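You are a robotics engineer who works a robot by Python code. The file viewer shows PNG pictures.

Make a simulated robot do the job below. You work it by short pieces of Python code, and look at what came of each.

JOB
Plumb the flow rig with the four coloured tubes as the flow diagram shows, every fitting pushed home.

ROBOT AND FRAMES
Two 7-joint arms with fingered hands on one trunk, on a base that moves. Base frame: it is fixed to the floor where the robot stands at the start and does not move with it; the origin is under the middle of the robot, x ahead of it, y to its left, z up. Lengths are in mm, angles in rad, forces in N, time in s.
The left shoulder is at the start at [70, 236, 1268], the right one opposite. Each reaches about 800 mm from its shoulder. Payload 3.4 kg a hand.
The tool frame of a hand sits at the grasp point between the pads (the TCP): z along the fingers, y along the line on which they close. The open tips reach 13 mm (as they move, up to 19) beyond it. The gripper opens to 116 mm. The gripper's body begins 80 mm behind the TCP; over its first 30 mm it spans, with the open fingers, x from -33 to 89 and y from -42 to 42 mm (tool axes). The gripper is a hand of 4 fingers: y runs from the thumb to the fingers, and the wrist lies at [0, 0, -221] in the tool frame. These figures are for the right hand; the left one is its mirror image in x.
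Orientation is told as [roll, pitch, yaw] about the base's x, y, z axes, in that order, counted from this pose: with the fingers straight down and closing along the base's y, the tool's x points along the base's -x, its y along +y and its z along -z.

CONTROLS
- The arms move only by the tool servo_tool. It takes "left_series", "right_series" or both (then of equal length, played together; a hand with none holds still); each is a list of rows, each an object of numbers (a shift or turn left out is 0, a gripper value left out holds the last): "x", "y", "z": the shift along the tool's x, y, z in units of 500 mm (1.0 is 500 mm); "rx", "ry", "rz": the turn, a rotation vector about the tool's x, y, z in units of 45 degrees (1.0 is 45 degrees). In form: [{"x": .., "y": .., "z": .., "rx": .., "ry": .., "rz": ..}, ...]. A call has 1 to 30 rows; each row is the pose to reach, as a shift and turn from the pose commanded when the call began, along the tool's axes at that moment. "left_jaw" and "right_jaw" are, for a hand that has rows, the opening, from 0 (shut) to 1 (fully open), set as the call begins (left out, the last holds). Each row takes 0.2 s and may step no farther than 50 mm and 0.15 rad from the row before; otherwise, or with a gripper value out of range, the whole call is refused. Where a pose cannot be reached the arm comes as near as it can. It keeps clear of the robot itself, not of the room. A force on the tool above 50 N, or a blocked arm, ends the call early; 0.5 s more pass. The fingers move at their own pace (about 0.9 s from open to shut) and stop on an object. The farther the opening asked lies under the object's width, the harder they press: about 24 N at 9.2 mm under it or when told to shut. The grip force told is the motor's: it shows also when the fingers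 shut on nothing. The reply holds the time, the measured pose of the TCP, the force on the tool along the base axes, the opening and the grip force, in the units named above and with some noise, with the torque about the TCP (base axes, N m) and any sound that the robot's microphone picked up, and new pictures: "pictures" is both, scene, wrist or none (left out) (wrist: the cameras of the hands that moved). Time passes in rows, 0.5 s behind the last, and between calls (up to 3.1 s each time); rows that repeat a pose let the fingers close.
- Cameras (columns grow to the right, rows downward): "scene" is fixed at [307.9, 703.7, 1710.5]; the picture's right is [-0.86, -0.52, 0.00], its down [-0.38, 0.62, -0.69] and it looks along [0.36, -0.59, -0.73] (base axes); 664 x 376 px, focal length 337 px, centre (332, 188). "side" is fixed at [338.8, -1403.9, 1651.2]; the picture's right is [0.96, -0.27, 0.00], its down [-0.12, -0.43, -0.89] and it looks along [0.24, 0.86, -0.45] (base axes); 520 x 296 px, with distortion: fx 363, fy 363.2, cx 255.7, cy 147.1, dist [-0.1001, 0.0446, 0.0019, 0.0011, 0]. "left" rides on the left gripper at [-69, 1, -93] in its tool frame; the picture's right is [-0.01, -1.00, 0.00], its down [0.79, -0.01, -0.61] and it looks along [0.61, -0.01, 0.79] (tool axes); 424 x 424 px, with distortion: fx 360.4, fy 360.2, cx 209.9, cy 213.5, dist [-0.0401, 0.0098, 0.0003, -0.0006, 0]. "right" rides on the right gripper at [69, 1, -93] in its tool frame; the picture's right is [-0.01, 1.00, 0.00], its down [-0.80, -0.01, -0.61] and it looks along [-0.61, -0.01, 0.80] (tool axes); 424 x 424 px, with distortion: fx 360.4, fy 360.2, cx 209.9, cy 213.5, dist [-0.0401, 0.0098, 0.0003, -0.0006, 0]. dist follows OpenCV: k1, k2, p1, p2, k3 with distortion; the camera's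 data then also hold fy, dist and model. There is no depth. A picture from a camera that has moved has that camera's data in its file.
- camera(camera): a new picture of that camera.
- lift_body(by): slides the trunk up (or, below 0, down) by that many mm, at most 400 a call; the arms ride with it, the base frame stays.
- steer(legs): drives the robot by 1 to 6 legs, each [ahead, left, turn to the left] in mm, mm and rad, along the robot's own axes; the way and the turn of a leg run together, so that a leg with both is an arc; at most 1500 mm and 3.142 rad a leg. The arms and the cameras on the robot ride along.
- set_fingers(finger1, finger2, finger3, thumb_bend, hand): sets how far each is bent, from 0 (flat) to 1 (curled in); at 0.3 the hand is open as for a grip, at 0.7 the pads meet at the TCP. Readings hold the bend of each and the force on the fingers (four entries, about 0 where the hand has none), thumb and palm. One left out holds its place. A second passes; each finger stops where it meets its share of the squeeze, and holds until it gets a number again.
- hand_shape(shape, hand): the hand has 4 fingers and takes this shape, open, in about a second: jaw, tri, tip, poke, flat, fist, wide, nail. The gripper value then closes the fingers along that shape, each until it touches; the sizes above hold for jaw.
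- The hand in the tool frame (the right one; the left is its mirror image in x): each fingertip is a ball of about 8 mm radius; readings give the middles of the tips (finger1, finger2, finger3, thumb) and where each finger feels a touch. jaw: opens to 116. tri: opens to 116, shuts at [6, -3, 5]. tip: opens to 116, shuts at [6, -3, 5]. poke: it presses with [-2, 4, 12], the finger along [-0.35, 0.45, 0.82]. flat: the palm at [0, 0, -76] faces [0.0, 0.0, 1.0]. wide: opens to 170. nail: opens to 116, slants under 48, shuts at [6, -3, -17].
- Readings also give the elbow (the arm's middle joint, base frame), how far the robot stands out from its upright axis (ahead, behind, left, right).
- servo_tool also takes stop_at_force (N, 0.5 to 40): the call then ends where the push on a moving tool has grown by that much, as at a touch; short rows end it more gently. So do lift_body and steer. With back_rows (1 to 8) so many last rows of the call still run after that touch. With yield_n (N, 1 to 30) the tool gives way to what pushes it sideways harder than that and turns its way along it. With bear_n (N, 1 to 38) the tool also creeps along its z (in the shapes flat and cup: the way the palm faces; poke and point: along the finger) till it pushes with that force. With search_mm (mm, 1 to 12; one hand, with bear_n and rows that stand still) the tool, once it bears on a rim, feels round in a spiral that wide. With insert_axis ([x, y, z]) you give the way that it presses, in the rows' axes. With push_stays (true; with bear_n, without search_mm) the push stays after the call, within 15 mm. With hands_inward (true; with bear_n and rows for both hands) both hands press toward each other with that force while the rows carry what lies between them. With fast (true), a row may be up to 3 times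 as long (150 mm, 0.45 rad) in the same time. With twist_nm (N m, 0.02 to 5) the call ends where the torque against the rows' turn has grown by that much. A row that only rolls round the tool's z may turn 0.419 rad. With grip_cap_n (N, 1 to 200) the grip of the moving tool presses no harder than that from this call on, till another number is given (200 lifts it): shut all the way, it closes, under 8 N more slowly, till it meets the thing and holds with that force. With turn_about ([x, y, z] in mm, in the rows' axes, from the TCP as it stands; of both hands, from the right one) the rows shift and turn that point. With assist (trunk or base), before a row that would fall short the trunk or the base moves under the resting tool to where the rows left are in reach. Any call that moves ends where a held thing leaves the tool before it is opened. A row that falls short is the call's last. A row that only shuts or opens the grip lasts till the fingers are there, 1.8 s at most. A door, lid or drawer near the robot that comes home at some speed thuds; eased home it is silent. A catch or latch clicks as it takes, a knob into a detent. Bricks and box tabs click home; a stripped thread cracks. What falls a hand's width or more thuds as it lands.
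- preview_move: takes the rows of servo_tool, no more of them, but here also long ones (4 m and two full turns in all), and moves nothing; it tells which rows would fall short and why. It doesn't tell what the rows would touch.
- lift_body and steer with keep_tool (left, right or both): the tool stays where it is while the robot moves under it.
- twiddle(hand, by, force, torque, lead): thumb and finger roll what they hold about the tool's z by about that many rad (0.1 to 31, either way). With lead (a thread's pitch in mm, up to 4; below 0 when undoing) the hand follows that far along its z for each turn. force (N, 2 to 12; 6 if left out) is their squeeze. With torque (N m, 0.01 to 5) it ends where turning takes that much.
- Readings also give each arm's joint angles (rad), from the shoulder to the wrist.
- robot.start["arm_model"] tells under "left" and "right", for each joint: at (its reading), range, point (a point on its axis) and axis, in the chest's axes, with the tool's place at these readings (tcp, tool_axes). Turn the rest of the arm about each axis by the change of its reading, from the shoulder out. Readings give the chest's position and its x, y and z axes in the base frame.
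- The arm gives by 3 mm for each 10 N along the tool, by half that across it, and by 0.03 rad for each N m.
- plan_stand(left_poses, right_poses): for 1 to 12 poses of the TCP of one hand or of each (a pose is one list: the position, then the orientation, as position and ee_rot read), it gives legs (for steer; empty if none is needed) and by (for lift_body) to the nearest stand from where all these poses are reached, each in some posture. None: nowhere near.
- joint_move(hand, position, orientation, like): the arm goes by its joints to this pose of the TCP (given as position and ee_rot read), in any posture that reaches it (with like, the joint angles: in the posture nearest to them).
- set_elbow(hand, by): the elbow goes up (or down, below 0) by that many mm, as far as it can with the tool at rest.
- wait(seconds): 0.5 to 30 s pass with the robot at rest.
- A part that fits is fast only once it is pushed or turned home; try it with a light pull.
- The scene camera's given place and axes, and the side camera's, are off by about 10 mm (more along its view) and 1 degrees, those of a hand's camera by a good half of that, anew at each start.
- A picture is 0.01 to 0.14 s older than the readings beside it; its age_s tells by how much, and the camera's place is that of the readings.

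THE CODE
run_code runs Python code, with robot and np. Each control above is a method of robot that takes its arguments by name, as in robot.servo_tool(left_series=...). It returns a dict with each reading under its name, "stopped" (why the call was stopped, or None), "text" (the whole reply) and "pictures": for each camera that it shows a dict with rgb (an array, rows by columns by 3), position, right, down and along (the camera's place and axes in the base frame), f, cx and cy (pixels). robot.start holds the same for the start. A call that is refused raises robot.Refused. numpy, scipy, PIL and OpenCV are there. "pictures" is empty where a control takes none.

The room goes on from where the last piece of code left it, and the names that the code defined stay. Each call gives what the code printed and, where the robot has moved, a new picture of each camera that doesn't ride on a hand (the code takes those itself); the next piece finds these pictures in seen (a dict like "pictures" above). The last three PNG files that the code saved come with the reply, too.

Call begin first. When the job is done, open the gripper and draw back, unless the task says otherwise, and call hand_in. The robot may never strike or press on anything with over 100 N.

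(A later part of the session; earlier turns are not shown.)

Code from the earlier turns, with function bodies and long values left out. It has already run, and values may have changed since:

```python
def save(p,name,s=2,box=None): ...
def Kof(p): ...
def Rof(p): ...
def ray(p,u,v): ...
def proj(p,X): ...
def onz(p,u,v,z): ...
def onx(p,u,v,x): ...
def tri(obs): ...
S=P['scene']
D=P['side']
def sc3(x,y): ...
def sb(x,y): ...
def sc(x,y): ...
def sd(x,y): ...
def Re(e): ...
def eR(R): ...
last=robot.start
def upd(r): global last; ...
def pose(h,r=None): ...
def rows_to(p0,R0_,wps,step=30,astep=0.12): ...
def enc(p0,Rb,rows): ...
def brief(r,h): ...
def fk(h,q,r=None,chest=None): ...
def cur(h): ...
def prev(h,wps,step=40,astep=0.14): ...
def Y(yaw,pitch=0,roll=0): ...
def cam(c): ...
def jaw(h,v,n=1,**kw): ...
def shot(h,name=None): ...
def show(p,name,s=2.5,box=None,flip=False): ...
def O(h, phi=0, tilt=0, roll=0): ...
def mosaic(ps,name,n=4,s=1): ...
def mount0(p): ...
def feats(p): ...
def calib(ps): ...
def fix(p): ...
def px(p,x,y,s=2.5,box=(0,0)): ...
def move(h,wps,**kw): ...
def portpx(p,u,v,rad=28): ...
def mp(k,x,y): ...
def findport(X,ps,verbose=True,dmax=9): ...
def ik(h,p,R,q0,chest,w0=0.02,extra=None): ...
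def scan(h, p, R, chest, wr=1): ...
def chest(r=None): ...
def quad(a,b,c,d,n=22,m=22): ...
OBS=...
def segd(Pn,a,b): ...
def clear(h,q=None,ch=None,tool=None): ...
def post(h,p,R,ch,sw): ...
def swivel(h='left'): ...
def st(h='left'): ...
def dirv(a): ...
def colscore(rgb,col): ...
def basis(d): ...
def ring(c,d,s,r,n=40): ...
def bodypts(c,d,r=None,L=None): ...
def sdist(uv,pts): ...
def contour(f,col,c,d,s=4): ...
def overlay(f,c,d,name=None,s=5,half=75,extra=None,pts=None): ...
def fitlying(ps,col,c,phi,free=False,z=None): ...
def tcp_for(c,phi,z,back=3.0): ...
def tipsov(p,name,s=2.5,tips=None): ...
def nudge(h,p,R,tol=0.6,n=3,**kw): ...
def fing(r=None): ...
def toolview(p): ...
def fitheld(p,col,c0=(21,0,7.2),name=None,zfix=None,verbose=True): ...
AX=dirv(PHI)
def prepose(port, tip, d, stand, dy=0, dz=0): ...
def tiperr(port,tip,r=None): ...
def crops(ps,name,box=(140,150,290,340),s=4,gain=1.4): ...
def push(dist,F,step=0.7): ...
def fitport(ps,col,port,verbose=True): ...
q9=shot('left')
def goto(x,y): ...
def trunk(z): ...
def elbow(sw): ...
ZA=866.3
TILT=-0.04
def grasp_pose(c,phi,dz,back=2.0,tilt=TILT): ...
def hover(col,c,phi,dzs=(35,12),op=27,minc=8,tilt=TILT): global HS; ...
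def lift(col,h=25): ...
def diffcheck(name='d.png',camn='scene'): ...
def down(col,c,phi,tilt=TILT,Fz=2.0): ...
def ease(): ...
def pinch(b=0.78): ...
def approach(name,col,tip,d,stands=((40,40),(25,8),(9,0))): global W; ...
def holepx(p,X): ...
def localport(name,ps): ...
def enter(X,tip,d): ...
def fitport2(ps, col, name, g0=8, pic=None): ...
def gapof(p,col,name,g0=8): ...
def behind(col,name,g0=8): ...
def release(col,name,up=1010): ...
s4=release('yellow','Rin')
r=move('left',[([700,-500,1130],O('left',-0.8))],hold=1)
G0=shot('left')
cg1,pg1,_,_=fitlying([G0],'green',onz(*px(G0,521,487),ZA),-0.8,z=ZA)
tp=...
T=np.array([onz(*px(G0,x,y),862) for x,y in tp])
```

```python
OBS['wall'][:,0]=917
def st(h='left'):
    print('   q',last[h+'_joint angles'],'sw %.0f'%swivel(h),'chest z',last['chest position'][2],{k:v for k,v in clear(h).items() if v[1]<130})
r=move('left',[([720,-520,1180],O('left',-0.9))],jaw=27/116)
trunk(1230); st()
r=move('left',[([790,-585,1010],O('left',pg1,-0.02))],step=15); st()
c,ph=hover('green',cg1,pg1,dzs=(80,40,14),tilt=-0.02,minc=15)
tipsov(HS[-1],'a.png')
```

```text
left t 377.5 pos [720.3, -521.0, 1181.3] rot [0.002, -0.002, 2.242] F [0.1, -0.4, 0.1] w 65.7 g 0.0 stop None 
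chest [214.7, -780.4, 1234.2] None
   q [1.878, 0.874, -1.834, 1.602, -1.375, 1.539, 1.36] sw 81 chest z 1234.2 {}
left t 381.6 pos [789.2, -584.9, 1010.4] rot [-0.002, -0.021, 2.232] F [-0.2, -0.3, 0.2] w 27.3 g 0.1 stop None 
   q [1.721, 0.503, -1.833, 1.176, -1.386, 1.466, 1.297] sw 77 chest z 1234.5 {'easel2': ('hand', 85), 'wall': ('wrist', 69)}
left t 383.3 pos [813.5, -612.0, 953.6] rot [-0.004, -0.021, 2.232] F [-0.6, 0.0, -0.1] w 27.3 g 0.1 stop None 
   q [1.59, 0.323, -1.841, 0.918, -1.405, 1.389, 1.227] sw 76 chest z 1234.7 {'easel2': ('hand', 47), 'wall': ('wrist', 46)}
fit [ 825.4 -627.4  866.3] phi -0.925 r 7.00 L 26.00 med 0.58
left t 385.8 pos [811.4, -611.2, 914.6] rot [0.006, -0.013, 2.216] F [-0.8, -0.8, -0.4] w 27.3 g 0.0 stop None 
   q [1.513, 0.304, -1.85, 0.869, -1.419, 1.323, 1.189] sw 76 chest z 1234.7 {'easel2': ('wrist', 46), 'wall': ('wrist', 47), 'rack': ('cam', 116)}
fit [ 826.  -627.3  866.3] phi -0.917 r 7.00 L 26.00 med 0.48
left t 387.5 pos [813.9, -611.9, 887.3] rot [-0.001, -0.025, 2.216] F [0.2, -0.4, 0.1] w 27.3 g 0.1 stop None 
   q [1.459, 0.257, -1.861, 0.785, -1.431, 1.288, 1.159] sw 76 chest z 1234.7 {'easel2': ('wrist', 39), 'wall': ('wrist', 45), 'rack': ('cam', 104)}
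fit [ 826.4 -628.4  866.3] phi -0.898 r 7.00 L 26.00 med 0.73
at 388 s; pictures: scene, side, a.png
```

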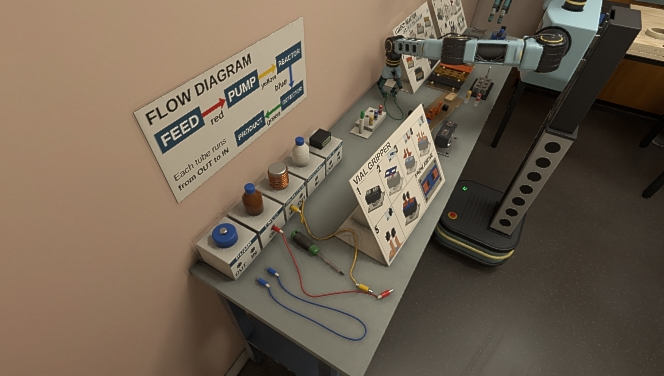

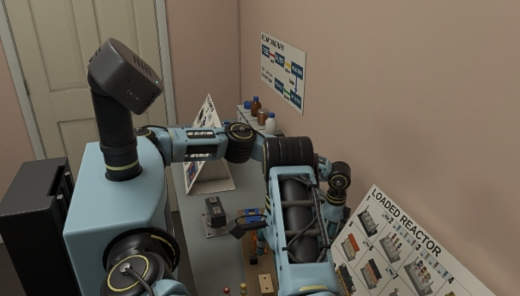

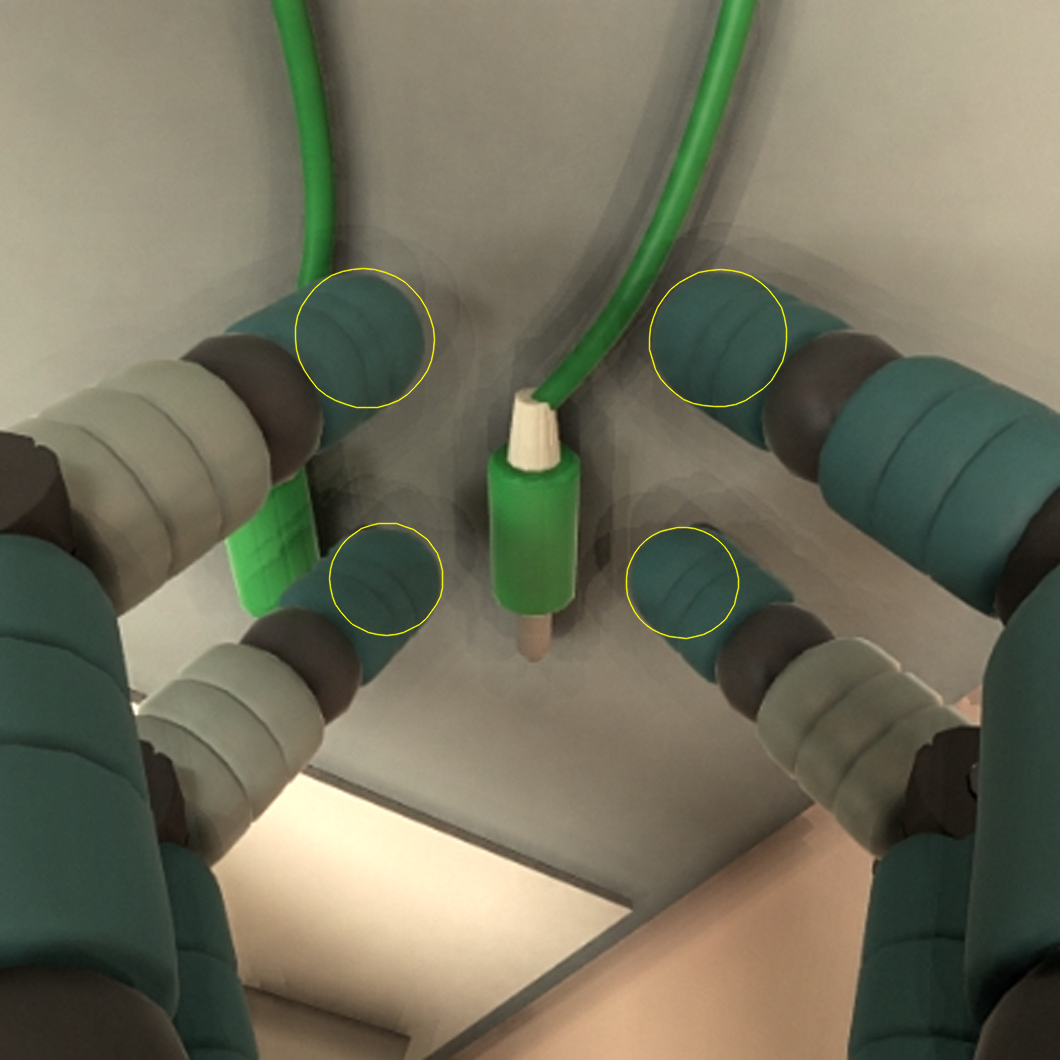

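```python
ph=-0.912
d1=down('green',c,ph,Fz=0.9,tilt=-0.05)
ease(); d2=pinch()
def seat(n=4):
    for i in range(n):
        r=upd(robot.servo_tool(left_series=[dict(z=0.9/500)]*3)); print('   z',r['left_position'][2],end=''); fing()
        if r['left_mean force'][2]>5 or r['left_finger forces'][0]>0.8 or r['left_finger forces'][4]>0.8: break
    return shot('left')
d3=seat()
crops([d1,d2,d3],'a.png',box=(140,130,290,310),s=3,gain=1.1)
```

```text
z 875.5 F [-0.22, 0.37, 0.11] ff [0.0, 0.0, 0.0, 0.0, 0.0] None
   z 874.6 F [0.14, -0.06, 0.09] ff [0.1, 0.6, 0.0, 0.0, 0.0] [None, [23.2, 23.8, 13.6], None, None]
   z 874.4 F [0.68, -0.05, 1.53] ff [0.0, 0.5, 1.5, 0.1, 0.0] [None, [22.8, 22.3, 12.7], [23.4, -22.8, 14.1], None]
   q [1.428, 0.202, -1.866, 0.691, -1.431, 1.297, 1.141] sw 75 chest z 1234.8 {'easel2': ('wrist', 32), 'wall': ('wrist', 41), 'rack': ('cam', 103)}
held centre [22.9  0.3  9.9] yaw -0.003 pitch(down+) -0.056 tip [49.9  0.2  8.4] med 0.34
   z 874.9 F [-0.5, 0.54, 1.74] ff [0.1, 0.2, 1.2, 0.0, 0.0]
   z 874.9 F [-0.03, 0.08, 0.7] ff [0.1, 0.3, 0.0, 0.1, 0.0]
   w 27.7 g 5.7 bend [0.61, 0.69, 0.69, 0.61] ff [0.0, 6.2, 6.1, 0.0, 0.1, 0.0] tips [[-19.1, 20.6, 4.1], [18.5, 10.9, 1.9], [18.9, -11.8, 1.9], [-18.8, -20.9, 4.7]] touch [None, [19.7, 5.7, 4.0], [18.9, -7.0, 4.4], None] F [-1.4, 0.0, 0.6] [-0.11, 0.08, 0.29]
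   z 874.1   w 27.7 g 6.6 bend [0.61, 0.69, 0.69, 0.61] ff [0.0, 6.4, 6.3, 0.0, 0.0, 0.0] tips [[-19.1, 20.6, 4.1], [18.5, 10.9, 1.9], [18.9, -11.8, 1.9], [-18.8, -20.9, 4.7]] touch [None, [19.1, 5.8, 3.6], [18.9, -6.5, 4.0], None] F [0.1, 0.7, 0.2] [0.26, -0.1, -0.01]
   z 873.8   w 27.7 g 7.4 bend [0.61, 0.69, 0.69, 0.61] ff [0.0, 6.9, 6.7, 0.1, 0.0, 0.0] tips [[-19.1, 20.6, 4.1], [18.5, 10.9, 1.9], [18.9, -11.8, 1.9], [-18.8, -20.9, 4.7]] touch [None, [19.0, 6.2, 3.7], [18.3, -6.9, 4.0], None] F [-0.2, 1.3, 1.9] [-0.27, 0.08, 0.72]
   z 874.2   w 27.7 g 8.4 bend [0.61, 0.69, 0.69, 0.61] ff [0.0, 8.0, 7.8, 0.0, 0.0, 0.1] tips [[-19.1, 20.6, 4.1], [18.5, 10.9, 1.9], [18.9, -11.8, 1.9], [-18.8, -20.9, 4.7]] touch [None, [19.0, 5.5, 3.3], [19.0, -6.2, 3.0], None] F [0.2, -1.0, 3.3] [0.04, -0.07, 3.41]
   z 873.9   w 27.7 g 8.7 bend [0.61, 0.69, 0.69, 0.61] ff [0.1, 9.3, 8.9, 0.0, 0.0, 0.1] tips [[-19.1, 20.6, 4.1], [18.5, 10.9, 1.9], [18.9, -11.8, 1.9], [-18.8, -20.9, 4.7]] touch [None, [18.7, 6.8, 4.1], [19.1, -7.4, 3.2], None] F [-0.4, 0.6, 6.6] [-0.57, -0.31, 5.58]
at 398 s; pictures: scene, side, a.png
```

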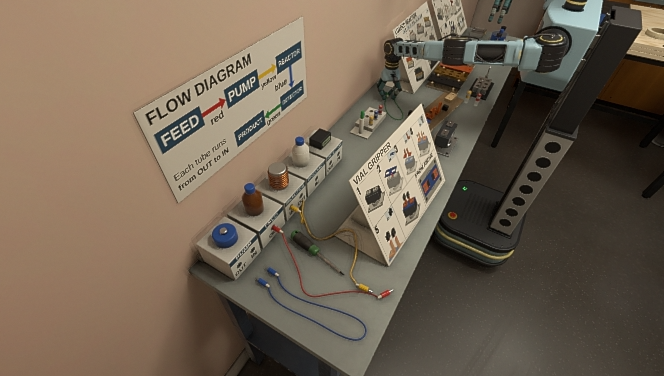

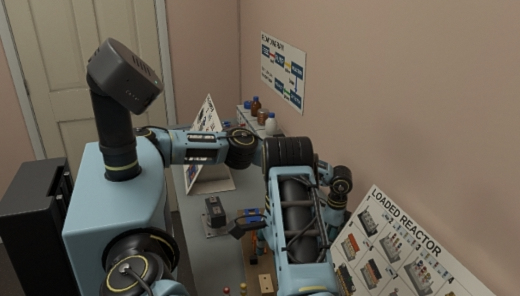

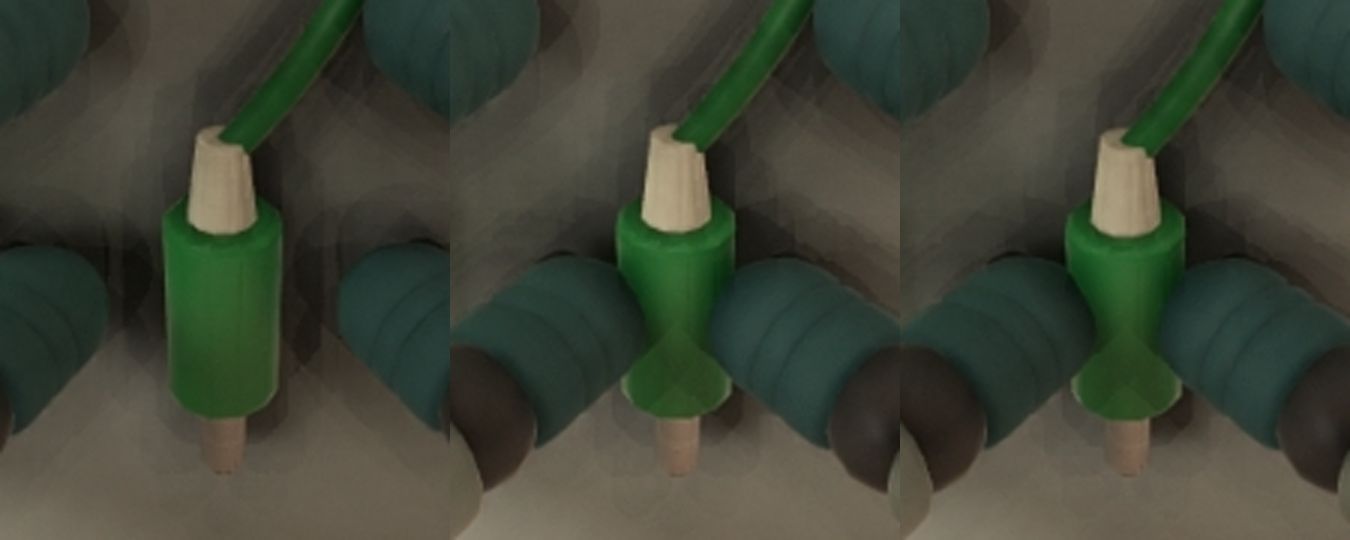

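```python
d4=lift('green')
R=O('left',ph,-0.05)
r=move('left',[([805,-605,1000],R),([790,-600,1130],R)],step=15); fing(); st()
d5=shot('left'); s1=cam('scene')
if not r['stopped']:
    r=upd(robot.lift_body(by=100)); brief(r,'left'); fing(); st()
d6=shot('left'); mosaic([d5,d6],'a.png',2,1.6)
save(cam('scene'),'b.png',6,(340,0,480,150))
```

```text
left t 399.6 pos [814.1, -610.7, 897.1] rot [0.0, -0.049, 2.235] F [0.0, -0.5, -0.3] w 27.7 g 6.4 stop None 
   w 27.7 g 6.4 bend [0.61, 0.69, 0.69, 0.61] ff [0.0, 6.6, 6.6, 0.0, 0.0, 0.0] tips [[-19.1, 20.6, 4.1], [18.5, 10.9, 1.9], [18.9, -11.8, 1.9], [-18.8, -20.9, 4.7]] touch [None, [19.3, 6.0, 4.3], [18.6, -6.2, 3.2], None] F [0.0, -0.5, -0.3] [0.03, -0.44, -0.23]
held centre [21.6 -0.2  8.6] yaw -0.010 pitch(down+) -0.048 tip [48.6 -0.5  7.3] med 0.30
left t 403.8 pos [791.8, -600.1, 1129.9] rot [0.0, -0.049, 2.233] F [-0.4, -1.0, -0.3] w 27.7 g 5.9 stop None 
   w 27.7 g 5.9 bend [0.61, 0.69, 0.69, 0.61] ff [0.0, 6.2, 6.2, 0.0, 0.0, 0.0] tips [[-19.1, 20.6, 4.1], [18.5, 10.9, 1.9], [18.9, -11.8, 1.9], [-18.8, -20.9, 4.7]] touch [None, [19.0, 6.9, 3.6], [18.5, -5.2, 3.4], None] F [-0.4, -1.0, -0.3] None
   q [1.902, 0.382, -1.775, 0.997, -1.288, 1.717, 1.246] sw 77 chest z 1232.1 {'easel2': ('hand', 110), 'wall': ('wrist', 63)}
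left t 406.0 pos [790.2, -599.7, 1229.3] rot [0.0, -0.052, 2.232] F [-0.1, -0.7, 0.4] w 27.7 g 6.0 stop None 
   w 27.7 g 6.0 bend [0.61, 0.69, 0.69, 0.61] ff [0.1, 6.0, 6.1, 0.0, 0.0, 0.0] tips [[-19.1, 20.6, 4.1], [18.5, 10.9, 1.9], [19.7, -11.1, 1.8], [-18.8, -20.9, 4.7]] touch [None, [18.7, 6.2, 4.1], [18.7, -6.3, 3.9], None] F [-0.1, -0.7, 0.4] None
   q [1.897, 0.387, -1.773, 1.005, -1.293, 1.714, 1.251] sw 77 chest z 1334.2 {'wall': ('wrist', 63)}
at 407 s; pictures: scene, side, a.png, b.png
```

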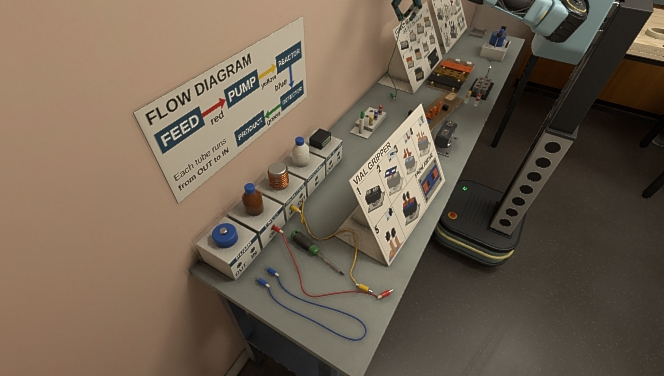

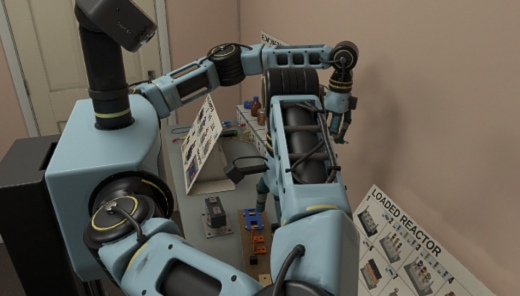

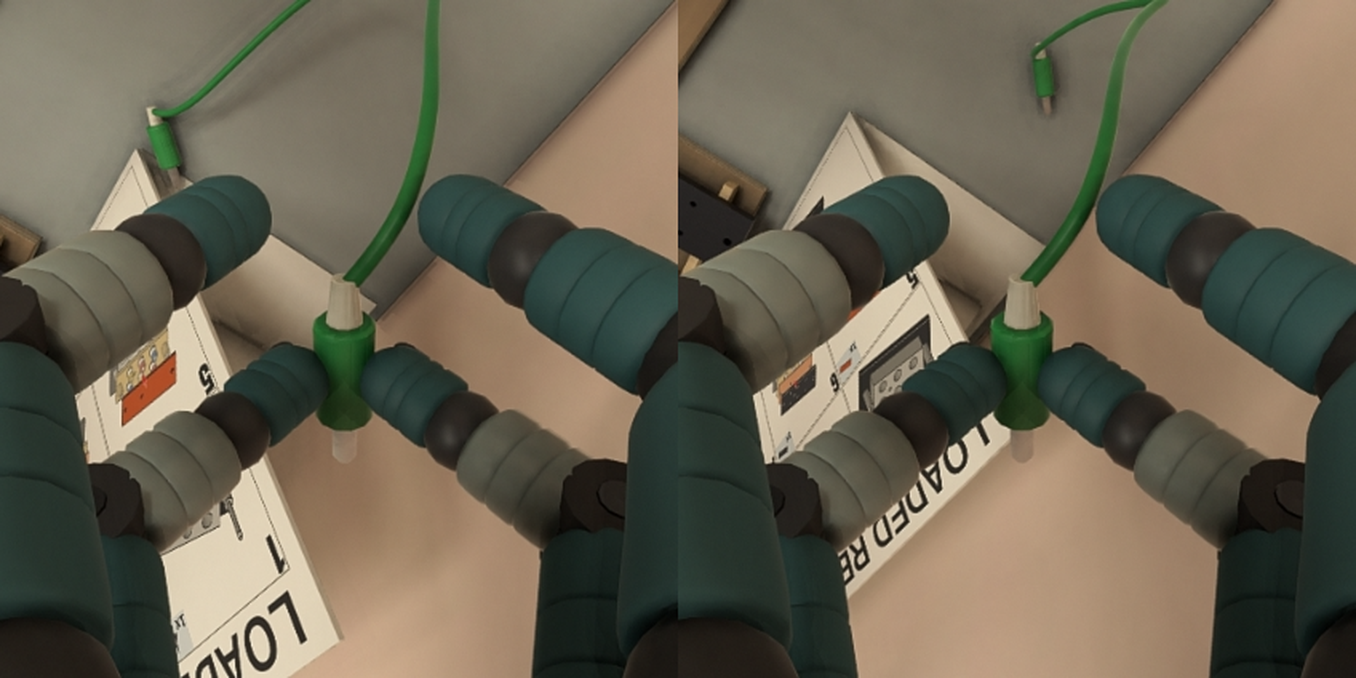

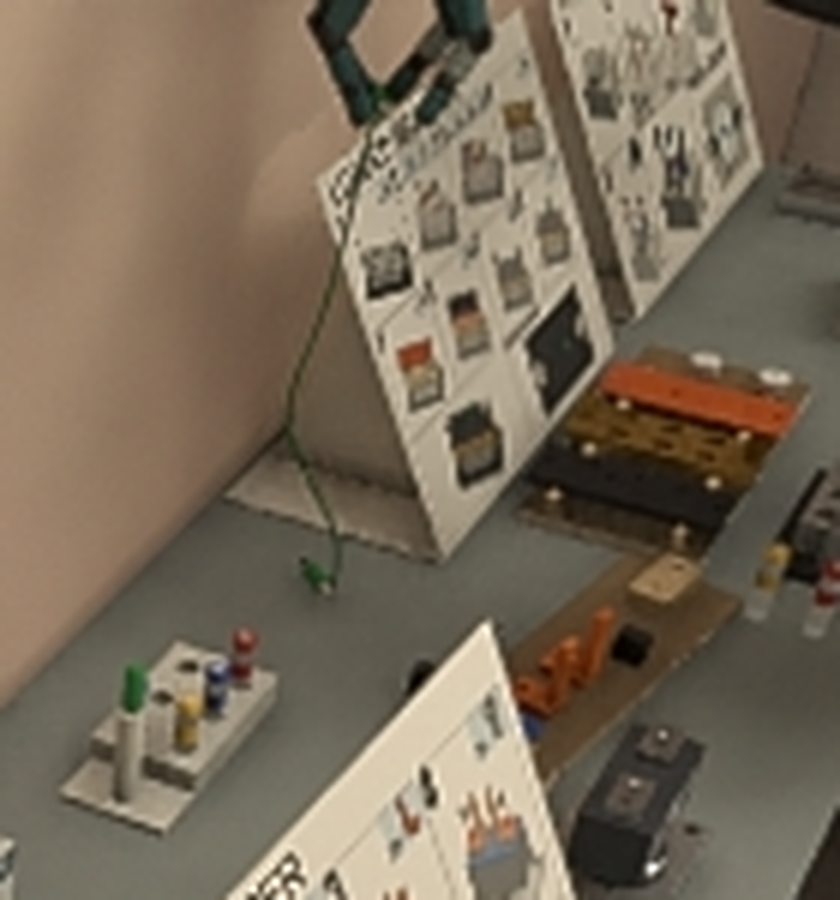

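```python
r=trunk(1425); fing()
elbow(58)
r=move('left',[([735,-590,1400],O('left',-0.95,-0.05))],step=12,hold=3); fing(); st()
d7=shot('left'); show(d7,'a.png',2)
save(cam('scene'),'b.png',6,(340,0,480,150))
```

```text
chest [216.2, -780.8, 1416.1] the held thing left the tool; the commanded pose is now the measured one
   w 27.7 g 0.1 bend [0.61, 0.72, 0.72, 0.61] ff [0.1, 0.0, 0.1, 0.1, 0.1, 0.0] tips [[-19.1, 20.6, 4.1], [19.0, 6.9, 0.6], [18.8, -6.2, -0.8], [-18.8, -20.9, 4.7]] touch None F [0.2, -0.6, 0.7] None
left t 413.7 pos [734.4, -589.1, 1398.4] rot [0.001, -0.046, 2.193] F [-0.1, -0.4, 0.4] w 27.7 g 0.0 stop None 
   w 27.7 g 0.0 bend [0.61, 0.72, 0.72, 0.61] ff [0.1, 0.0, 0.1, 0.1, 0.0, 0.0] tips [[-19.1, 20.6, 4.1], [19.0, 6.9, 0.6], [18.8, -6.2, -0.8], [-18.8, -20.9, 4.7]] touch None F [-0.1, -0.4, 0.4] [-0.48, -0.01, -0.04]
   q [2.255, 0.48, -2.019, 1.23, -0.997, 1.731, 1.258] sw 64 chest z 1418.7 {'wall': ('wrist', 120)}
at 414 s; pictures: scene, side, a.png, b.png
```

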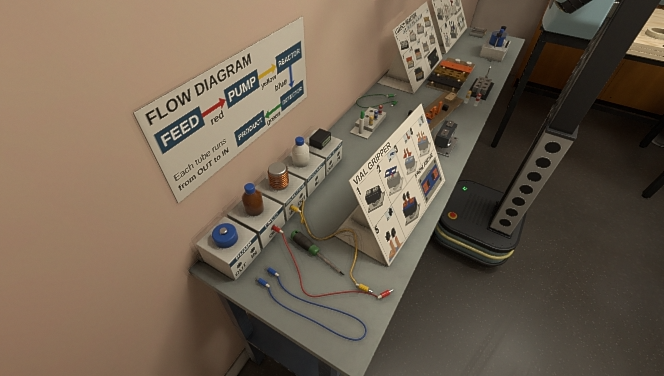

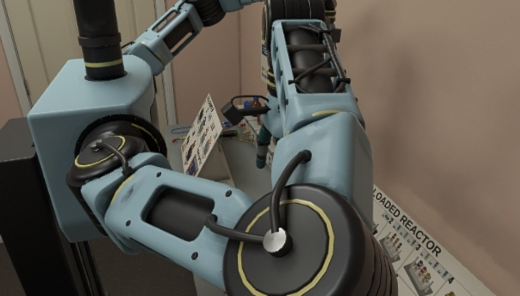

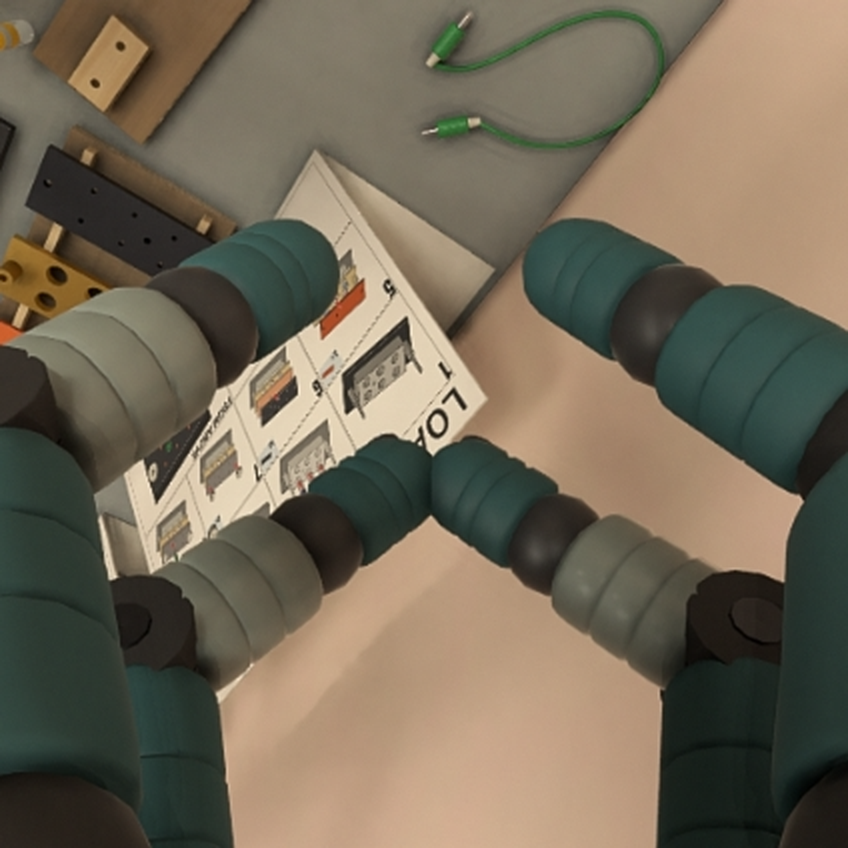

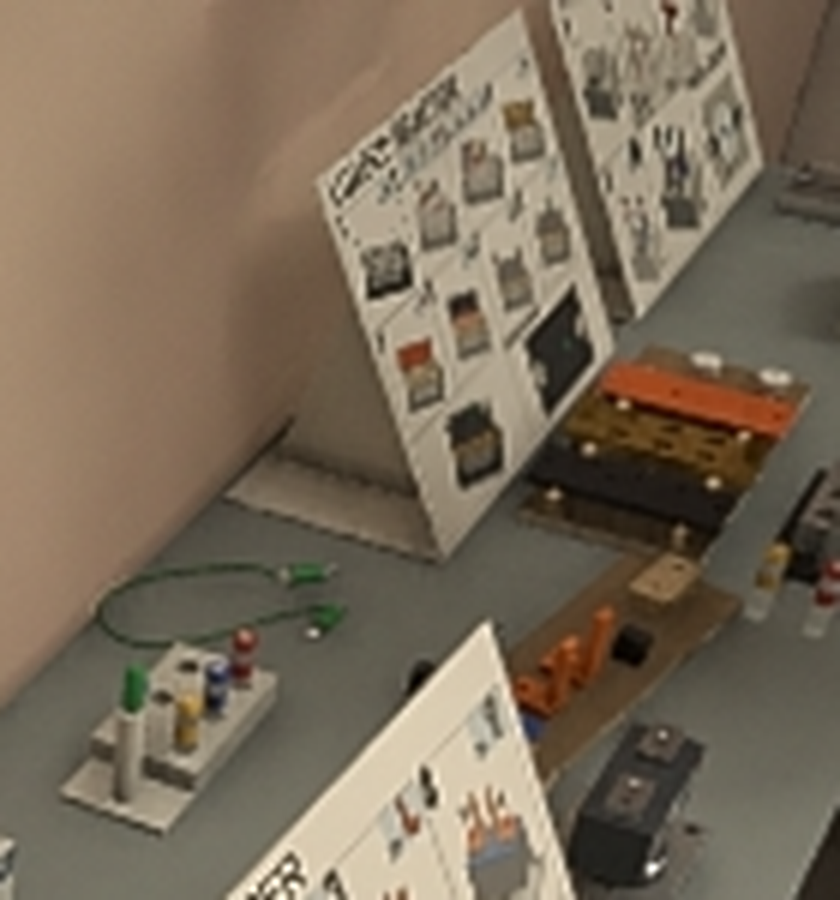

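```python
r=move('left',[([700,-520,1330],O('left',-0.8))],jaw=1.0)
r=trunk(1230)
r=move('left',[([700,-500,1130],O('left',-0.8))],hold=1); st()
G1=shot('left')
r=move('left',[([660,-480,1100],O('left',0.0))],hold=1); st()
G2=shot('left')
mosaic([G0,G1],'a.png',2,1.7); show(G2,'b.png')
```

```text
left t 415.7 pos [700.6, -519.1, 1331.2] rot [0.002, -0.003, 2.343] F [-0.5, 0.3, 0.3] w 115.7 g 0.2 stop None 
chest [212.5, -780.5, 1230.3] None
left t 419.6 pos [699.7, -500.4, 1129.6] rot [-0.002, 0.006, 2.342] F [0.5, 0.0, 0.7] w 115.7 g 0.0 stop None 
   q [2.295, 0.873, -2.162, 1.632, -1.134, 1.541, 1.381] sw 70 chest z 1230.3 {}
left t 422.3 pos [660.9, -480.1, 1100.1] rot [-0.002, -0.001, 3.143] F [0.0, 0.3, 0.1] w 115.8 g 0.1 stop None 
   q [2.295, 1.061, -2.152, 1.836, -1.236, 1.553, 2.232] sw 76 chest z 1226.9 {}
at 423 s; pictures: scene, side, a.png, b.png
```

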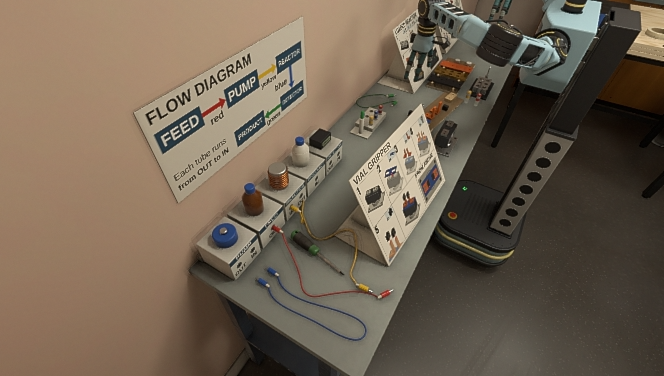

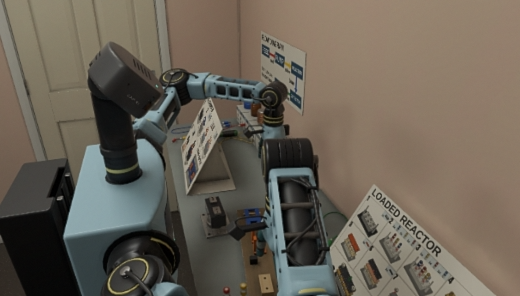

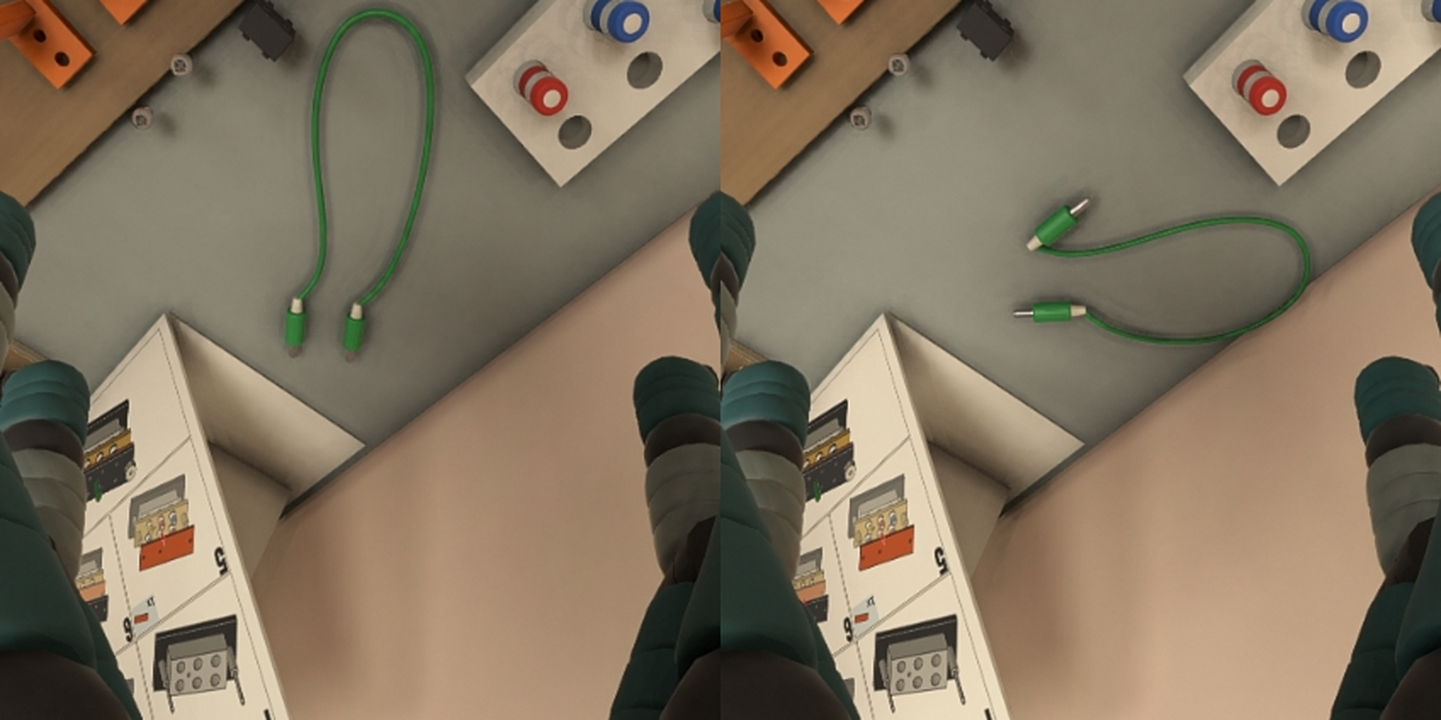

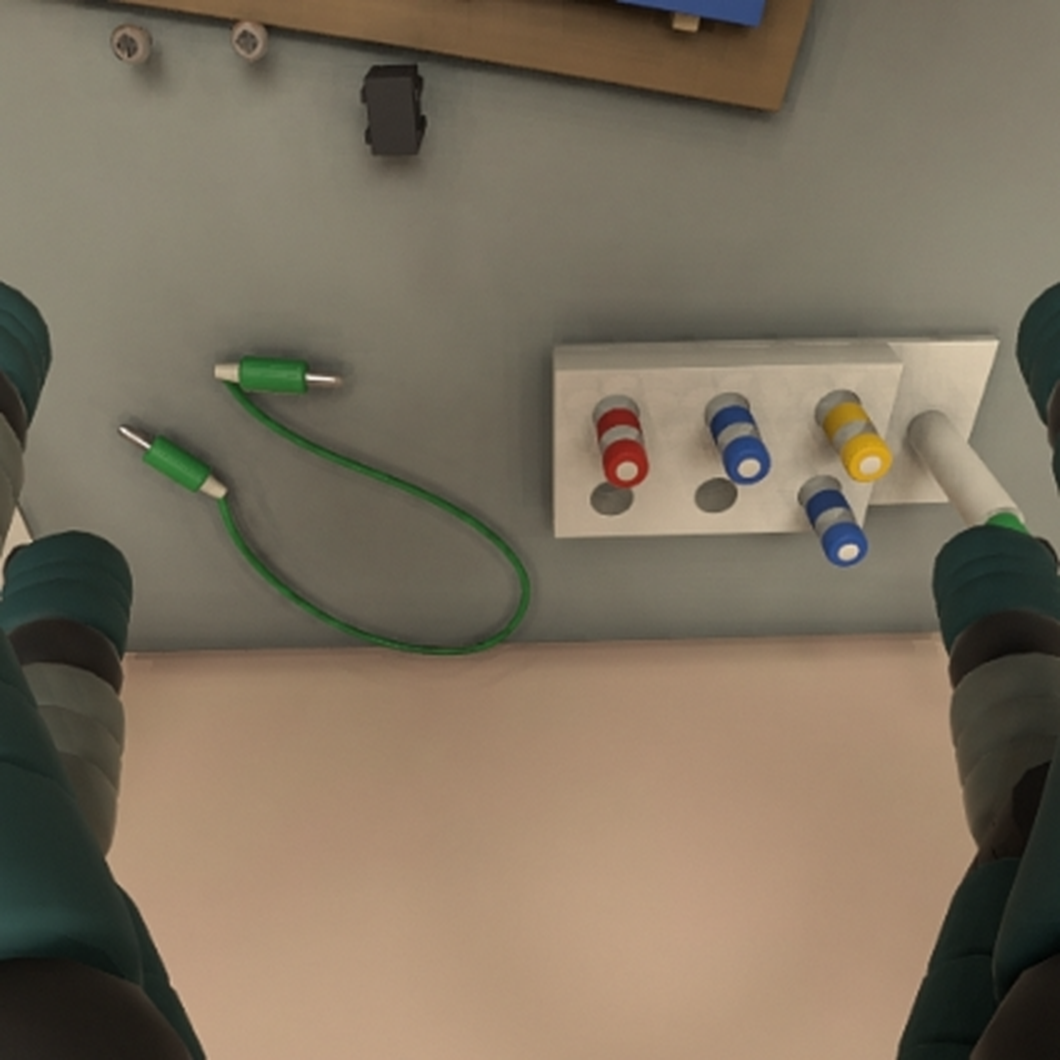

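```python
ca,pa,_,_=fitlying([G2],'green',onz(*px(G2,177,465),ZA),-2.3,z=ZA)
cb,pb,_,_=fitlying([G2],'green',onz(*px(G2,272,375),ZA),1.5,z=ZA)
q,err,mg=post('left',*grasp_pose(ca,pa,0),chest(),75); print(err,mg,clear('left',q))
r=move('left',[([760,-570,1080],O('left',-1.3)),([805,-605,1010],O('left',pa,TILT))],step=15,jaw=27/116); st()
c,ph=hover('green',ca,pa,dzs=(70,35,14),minc=8)
tipsov(HS[-1],'a.png')
```

```text
fit [ 806.3 -627.3  866.3] phi -2.306 r 7.00 L 26.00 med 0.18
fit [ 892.2 -560.3  866.3] phi 16.669 r 7.00 L 26.00 med 49.61
1.1801014598962151e-05 0.6367141912593023 {'easel': ('elbow', 201), 'mods': ('cam', 408), 'bottles': ('elbow', 524), 'easel2': ('wrist', 35), 'wall': ('cam', 27), 'rack': ('cam', 109)}
left t 427.4 pos [804.3, -605.1, 1009.6] rot [0.003, -0.043, 0.832] F [-0.3, -0.1, -0.3] w 26.5 g 0.0 stop None 
   q [1.763, 0.408, -1.913, 1.098, -1.333, 1.417, -0.105] sw 72 chest z 1229.9 {'easel2': ('hand', 63), 'wall': ('cam', 44)}
left t 429.2 pos [820.8, -611.1, 944.9] rot [0.0, -0.035, 0.841] F [-0.1, 0.3, 0.2] w 26.5 g 0.0 stop None 
   q [1.62, 0.309, -1.925, 0.92, -1.36, 1.323, -0.159] sw 71 chest z 1229.9 {'easel2': ('hand', 47), 'wall': ('cam', 28)}
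fit [ 805.1 -624.   866.3] phi -2.305 r 7.00 L 26.00 med 0.65
left t 430.9 pos [817.7, -610.2, 909.1] rot [-0.003, -0.041, 0.833] F [-0.9, 0.0, -0.2] w 26.5 g 0.1 stop None 
   q [1.557, 0.302, -1.943, 0.904, -1.388, 1.257, -0.166] sw 71 chest z 1229.9 {'easel2': ('wrist', 44), 'wall': ('cam', 31), 'rack': ('cam', 126)}
fit [ 803.6 -626.   866.3] phi -2.310 r 7.00 L 26.00 med 0.61
left t 432.5 pos [817.5, -609.4, 888.5] rot [0.0, -0.04, 0.835] F [0.0, 0.0, -0.2] w 26.5 g 0.1 stop None 
   q [1.513, 0.278, -1.946, 0.857, -1.395, 1.23, -0.182] sw 71 chest z 1229.9 {'easel2': ('wrist', 40), 'wall': ('cam', 31), 'rack': ('cam', 117)}
fit [ 803.9 -625.7  866.3] phi -2.319 r 7.00 L 26.00 med 0.55
at 433 s; pictures: scene, side, a.png
```

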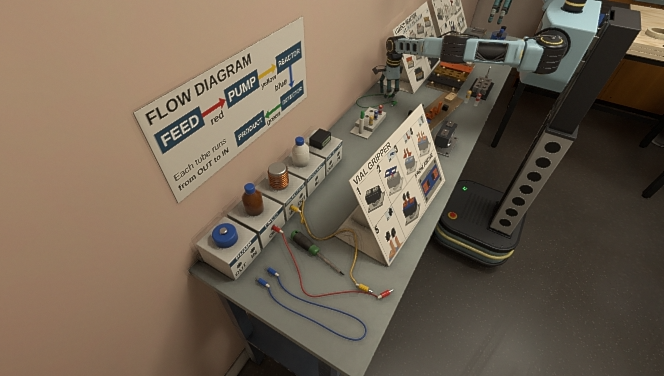

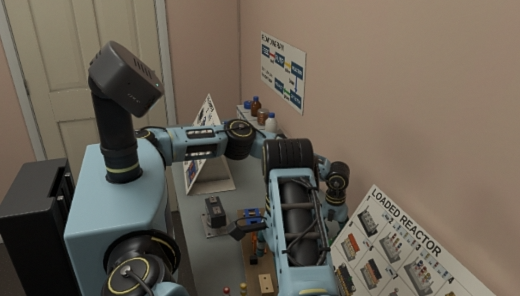

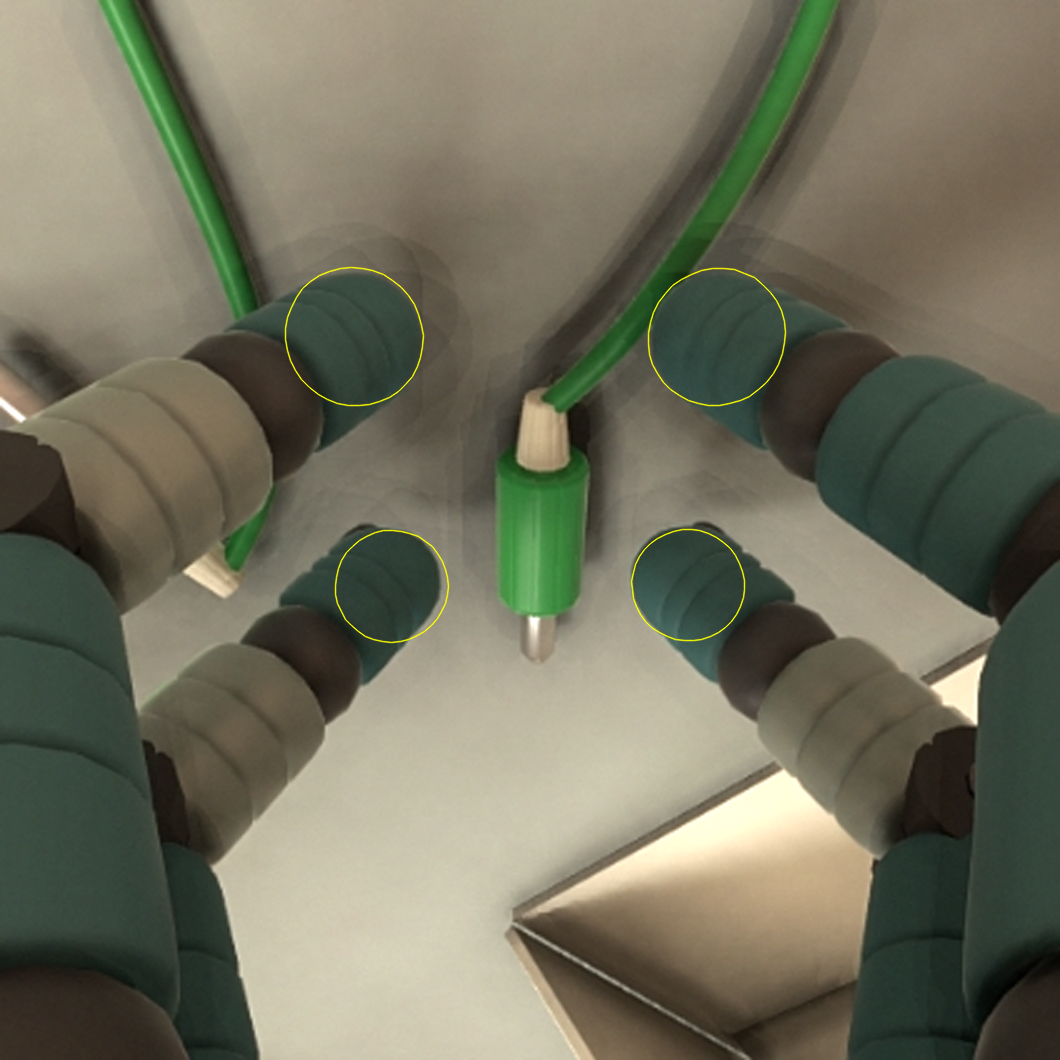

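```python
r=upd(robot.set_fingers(hand='left',finger1=0.59,thumb_bend=0.55))
d1=down('green',c,ph,Fz=0.9)
ease()
r=upd(robot.set_fingers(hand='left',finger2=0.70,finger3=0.70)); fing()
d2=shot('left'); fing()
crops([d1,d2,d3],'a.png',box=(140,130,290,310),s=3.5,gain=1.1)
```

```text
z 876.8 F [0.03, 0.34, -0.03] ff [0.1, 0.0, 0.0, 0.1, 0.0] None
   z 875.4 F [-0.4, -0.05, 0.08] ff [0.0, 0.0, 0.0, 0.1, 0.0] None
   z 875.1 F [0.14, 0.64, 1.63] ff [0.0, 1.1, 0.8, 0.1, 0.0] [None, [23.0, 22.5, 14.1], [22.0, -23.2, 13.7], None]
   q [1.478, 0.248, -1.944, 0.798, -1.395, 1.216, -0.215] sw 71 chest z 1229.9 {'easel2': ('wrist', 36), 'wall': ('cam', 29), 'rack': ('cam', 110)}
held centre [25.2  0.7 11.7] yaw 0.008 pitch(down+) -0.115 tip [52.1  0.9  8.6] med 0.24
   z 875.4 F [-0.38, 0.53, 0.61] ff [0.0, 0.0, 0.1, 0.1, 0.1]
   w 38.9 g 6.0 bend [0.59, 0.65, 0.66, 0.55] ff [0.0, 7.6, 4.0, 0.1, 0.0, 0.1] tips [[-18.5, 24.1, 5.4], [19.2, 14.4, 7.8], [19.2, -11.9, 7.4], [-19.0, -30.5, 4.7]] touch [None, [22.6, 12.9, 14.3], [20.5, -8.0, 10.7], None] F [-1.1, 0.3, 6.3] [-0.69, 0.51, 3.16]
   w 38.9 g 6.1 bend [0.59, 0.65, 0.66, 0.55] ff [0.0, 7.7, 3.8, 0.0, 0.1, 0.0] tips [[-18.5, 24.1, 5.4], [19.2, 14.4, 7.8], [19.2, -11.9, 7.4], [-19.0, -30.5, 4.7]] touch [None, [21.8, 12.6, 14.7], [20.3, -8.5, 10.6], None] F [-1.5, 1.4, 6.0] [-0.51, 1.22, 5.79]
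at 441 s; pictures: scene, side, a.png
```

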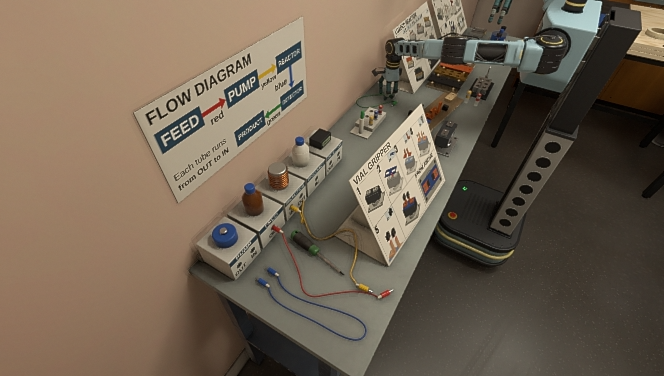

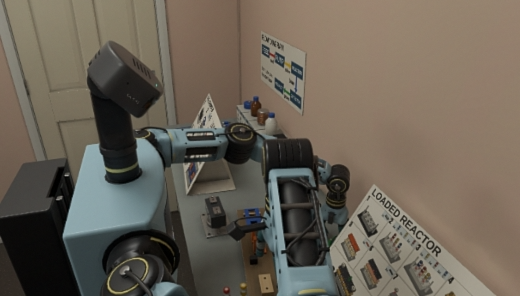

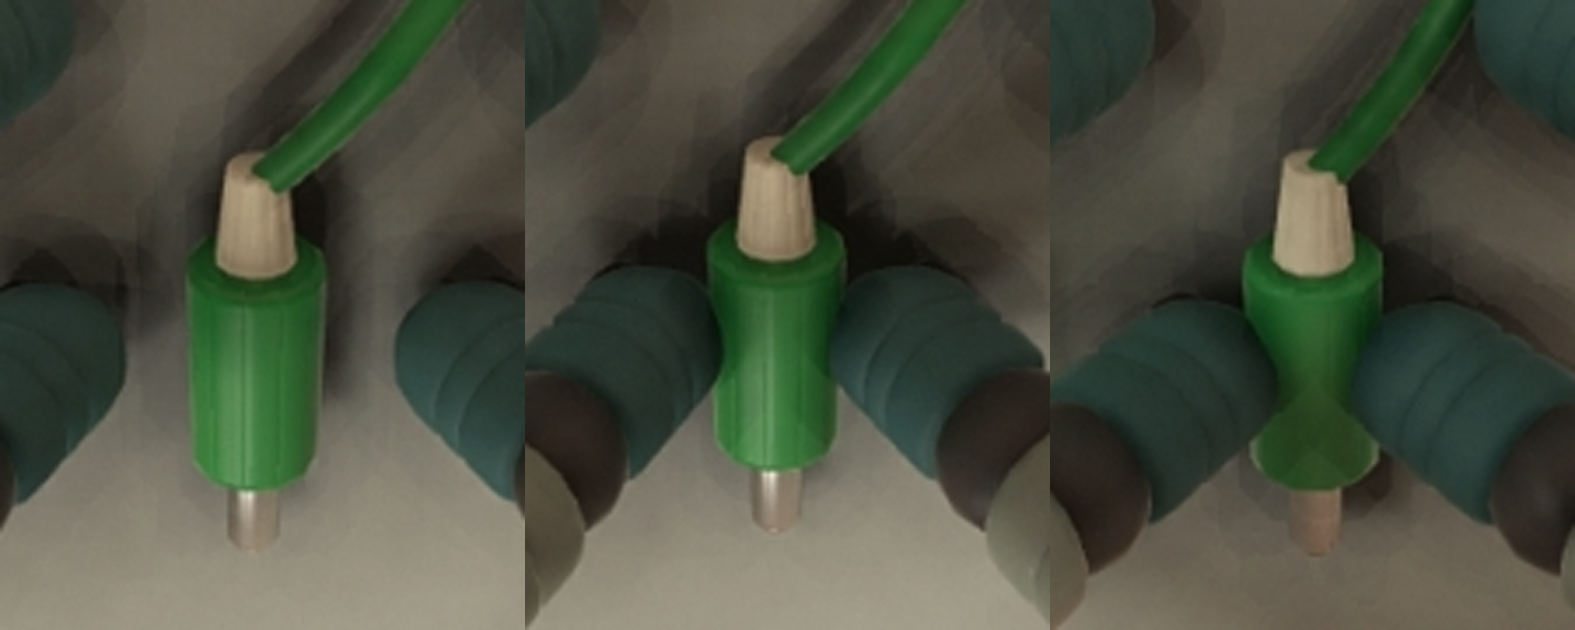

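```python
r=upd(robot.servo_tool(left_series=[dict(z=-z/500) for z in (1,2,3,4,6,8,8,8)])); brief(r,'left'); fing()
d4=shot('left'); fing()
r=upd(robot.set_fingers(hand='left',finger2=0.70,finger3=0.70)); fing()
r=upd(robot.wait(seconds=6)); fing()
d5=shot('left'); fitheld(d5,'green',c0=(21,0,9))
crops([d2,d4,d5],'a.png',box=(140,130,290,310),s=3.5,gain=1.1)
```

```text
left t 442.3 pos [818.2, -611.7, 882.6] rot [0.001, -0.039, 0.823] F [-1.1, 0.4, 0.6] w 38.9 g 2.6 stop None 
   w 38.9 g 2.6 bend [0.59, 0.64, 0.67, 0.55] ff [0.0, 2.9, 2.8, 0.1, 0.1, 0.0] tips [[-18.5, 24.1, 5.4], [19.2, 14.4, 7.8], [19.2, -11.9, 7.4], [-19.0, -30.5, 4.7]] touch [None, [18.6, 8.1, 8.9], [19.4, -5.3, 9.9], None] F [-1.1, 0.4, 0.6] [0.16, 0.2, -0.38]
   w 38.9 g 2.9 bend [0.59, 0.64, 0.67, 0.55] ff [0.1, 3.0, 2.9, 0.0, 0.0, 0.1] tips [[-18.5, 24.1, 5.4], [19.2, 14.4, 7.8], [19.2, -11.9, 7.4], [-19.0, -30.5, 4.7]] touch [None, [19.0, 8.1, 9.2], [18.8, -6.0, 8.6], None] F [0.7, 0.6, 0.1] [0.45, 0.0, -0.14]
   w 38.9 g 2.2 bend [0.59, 0.65, 0.66, 0.55] ff [0.0, 2.1, 2.0, 0.0, 0.0, 0.0] tips [[-18.5, 24.1, 5.4], [18.0, 13.3, 6.9], [19.2, -13.0, 6.0], [-19.0, -30.5, 4.7]] touch [None, [18.9, 7.0, 8.1], [18.9, -7.3, 6.4], None] F [-0.3, 0.4, -0.5] [0.01, 0.05, 0.1]
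   w 38.9 g 2.3 bend [0.59, 0.65, 0.66, 0.55] ff [0.0, 2.1, 2.1, 0.1, 0.0, 0.0] tips [[-18.5, 24.1, 5.4], [19.4, 14.1, 6.4], [19.2, -13.0, 6.0], [-19.0, -30.5, 4.7]] touch [None, [18.9, 7.0, 7.8], [19.2, -7.5, 7.9], None] F [-0.2, 0.5, 0.2] [0.06, 0.01, -0.15]
held centre [22.7  0.3 11. ] yaw 0.003 pitch(down+) -0.016 tip [49.7  0.4 10.6] med 0.36
at 450 s; pictures: scene, side, a.png
```

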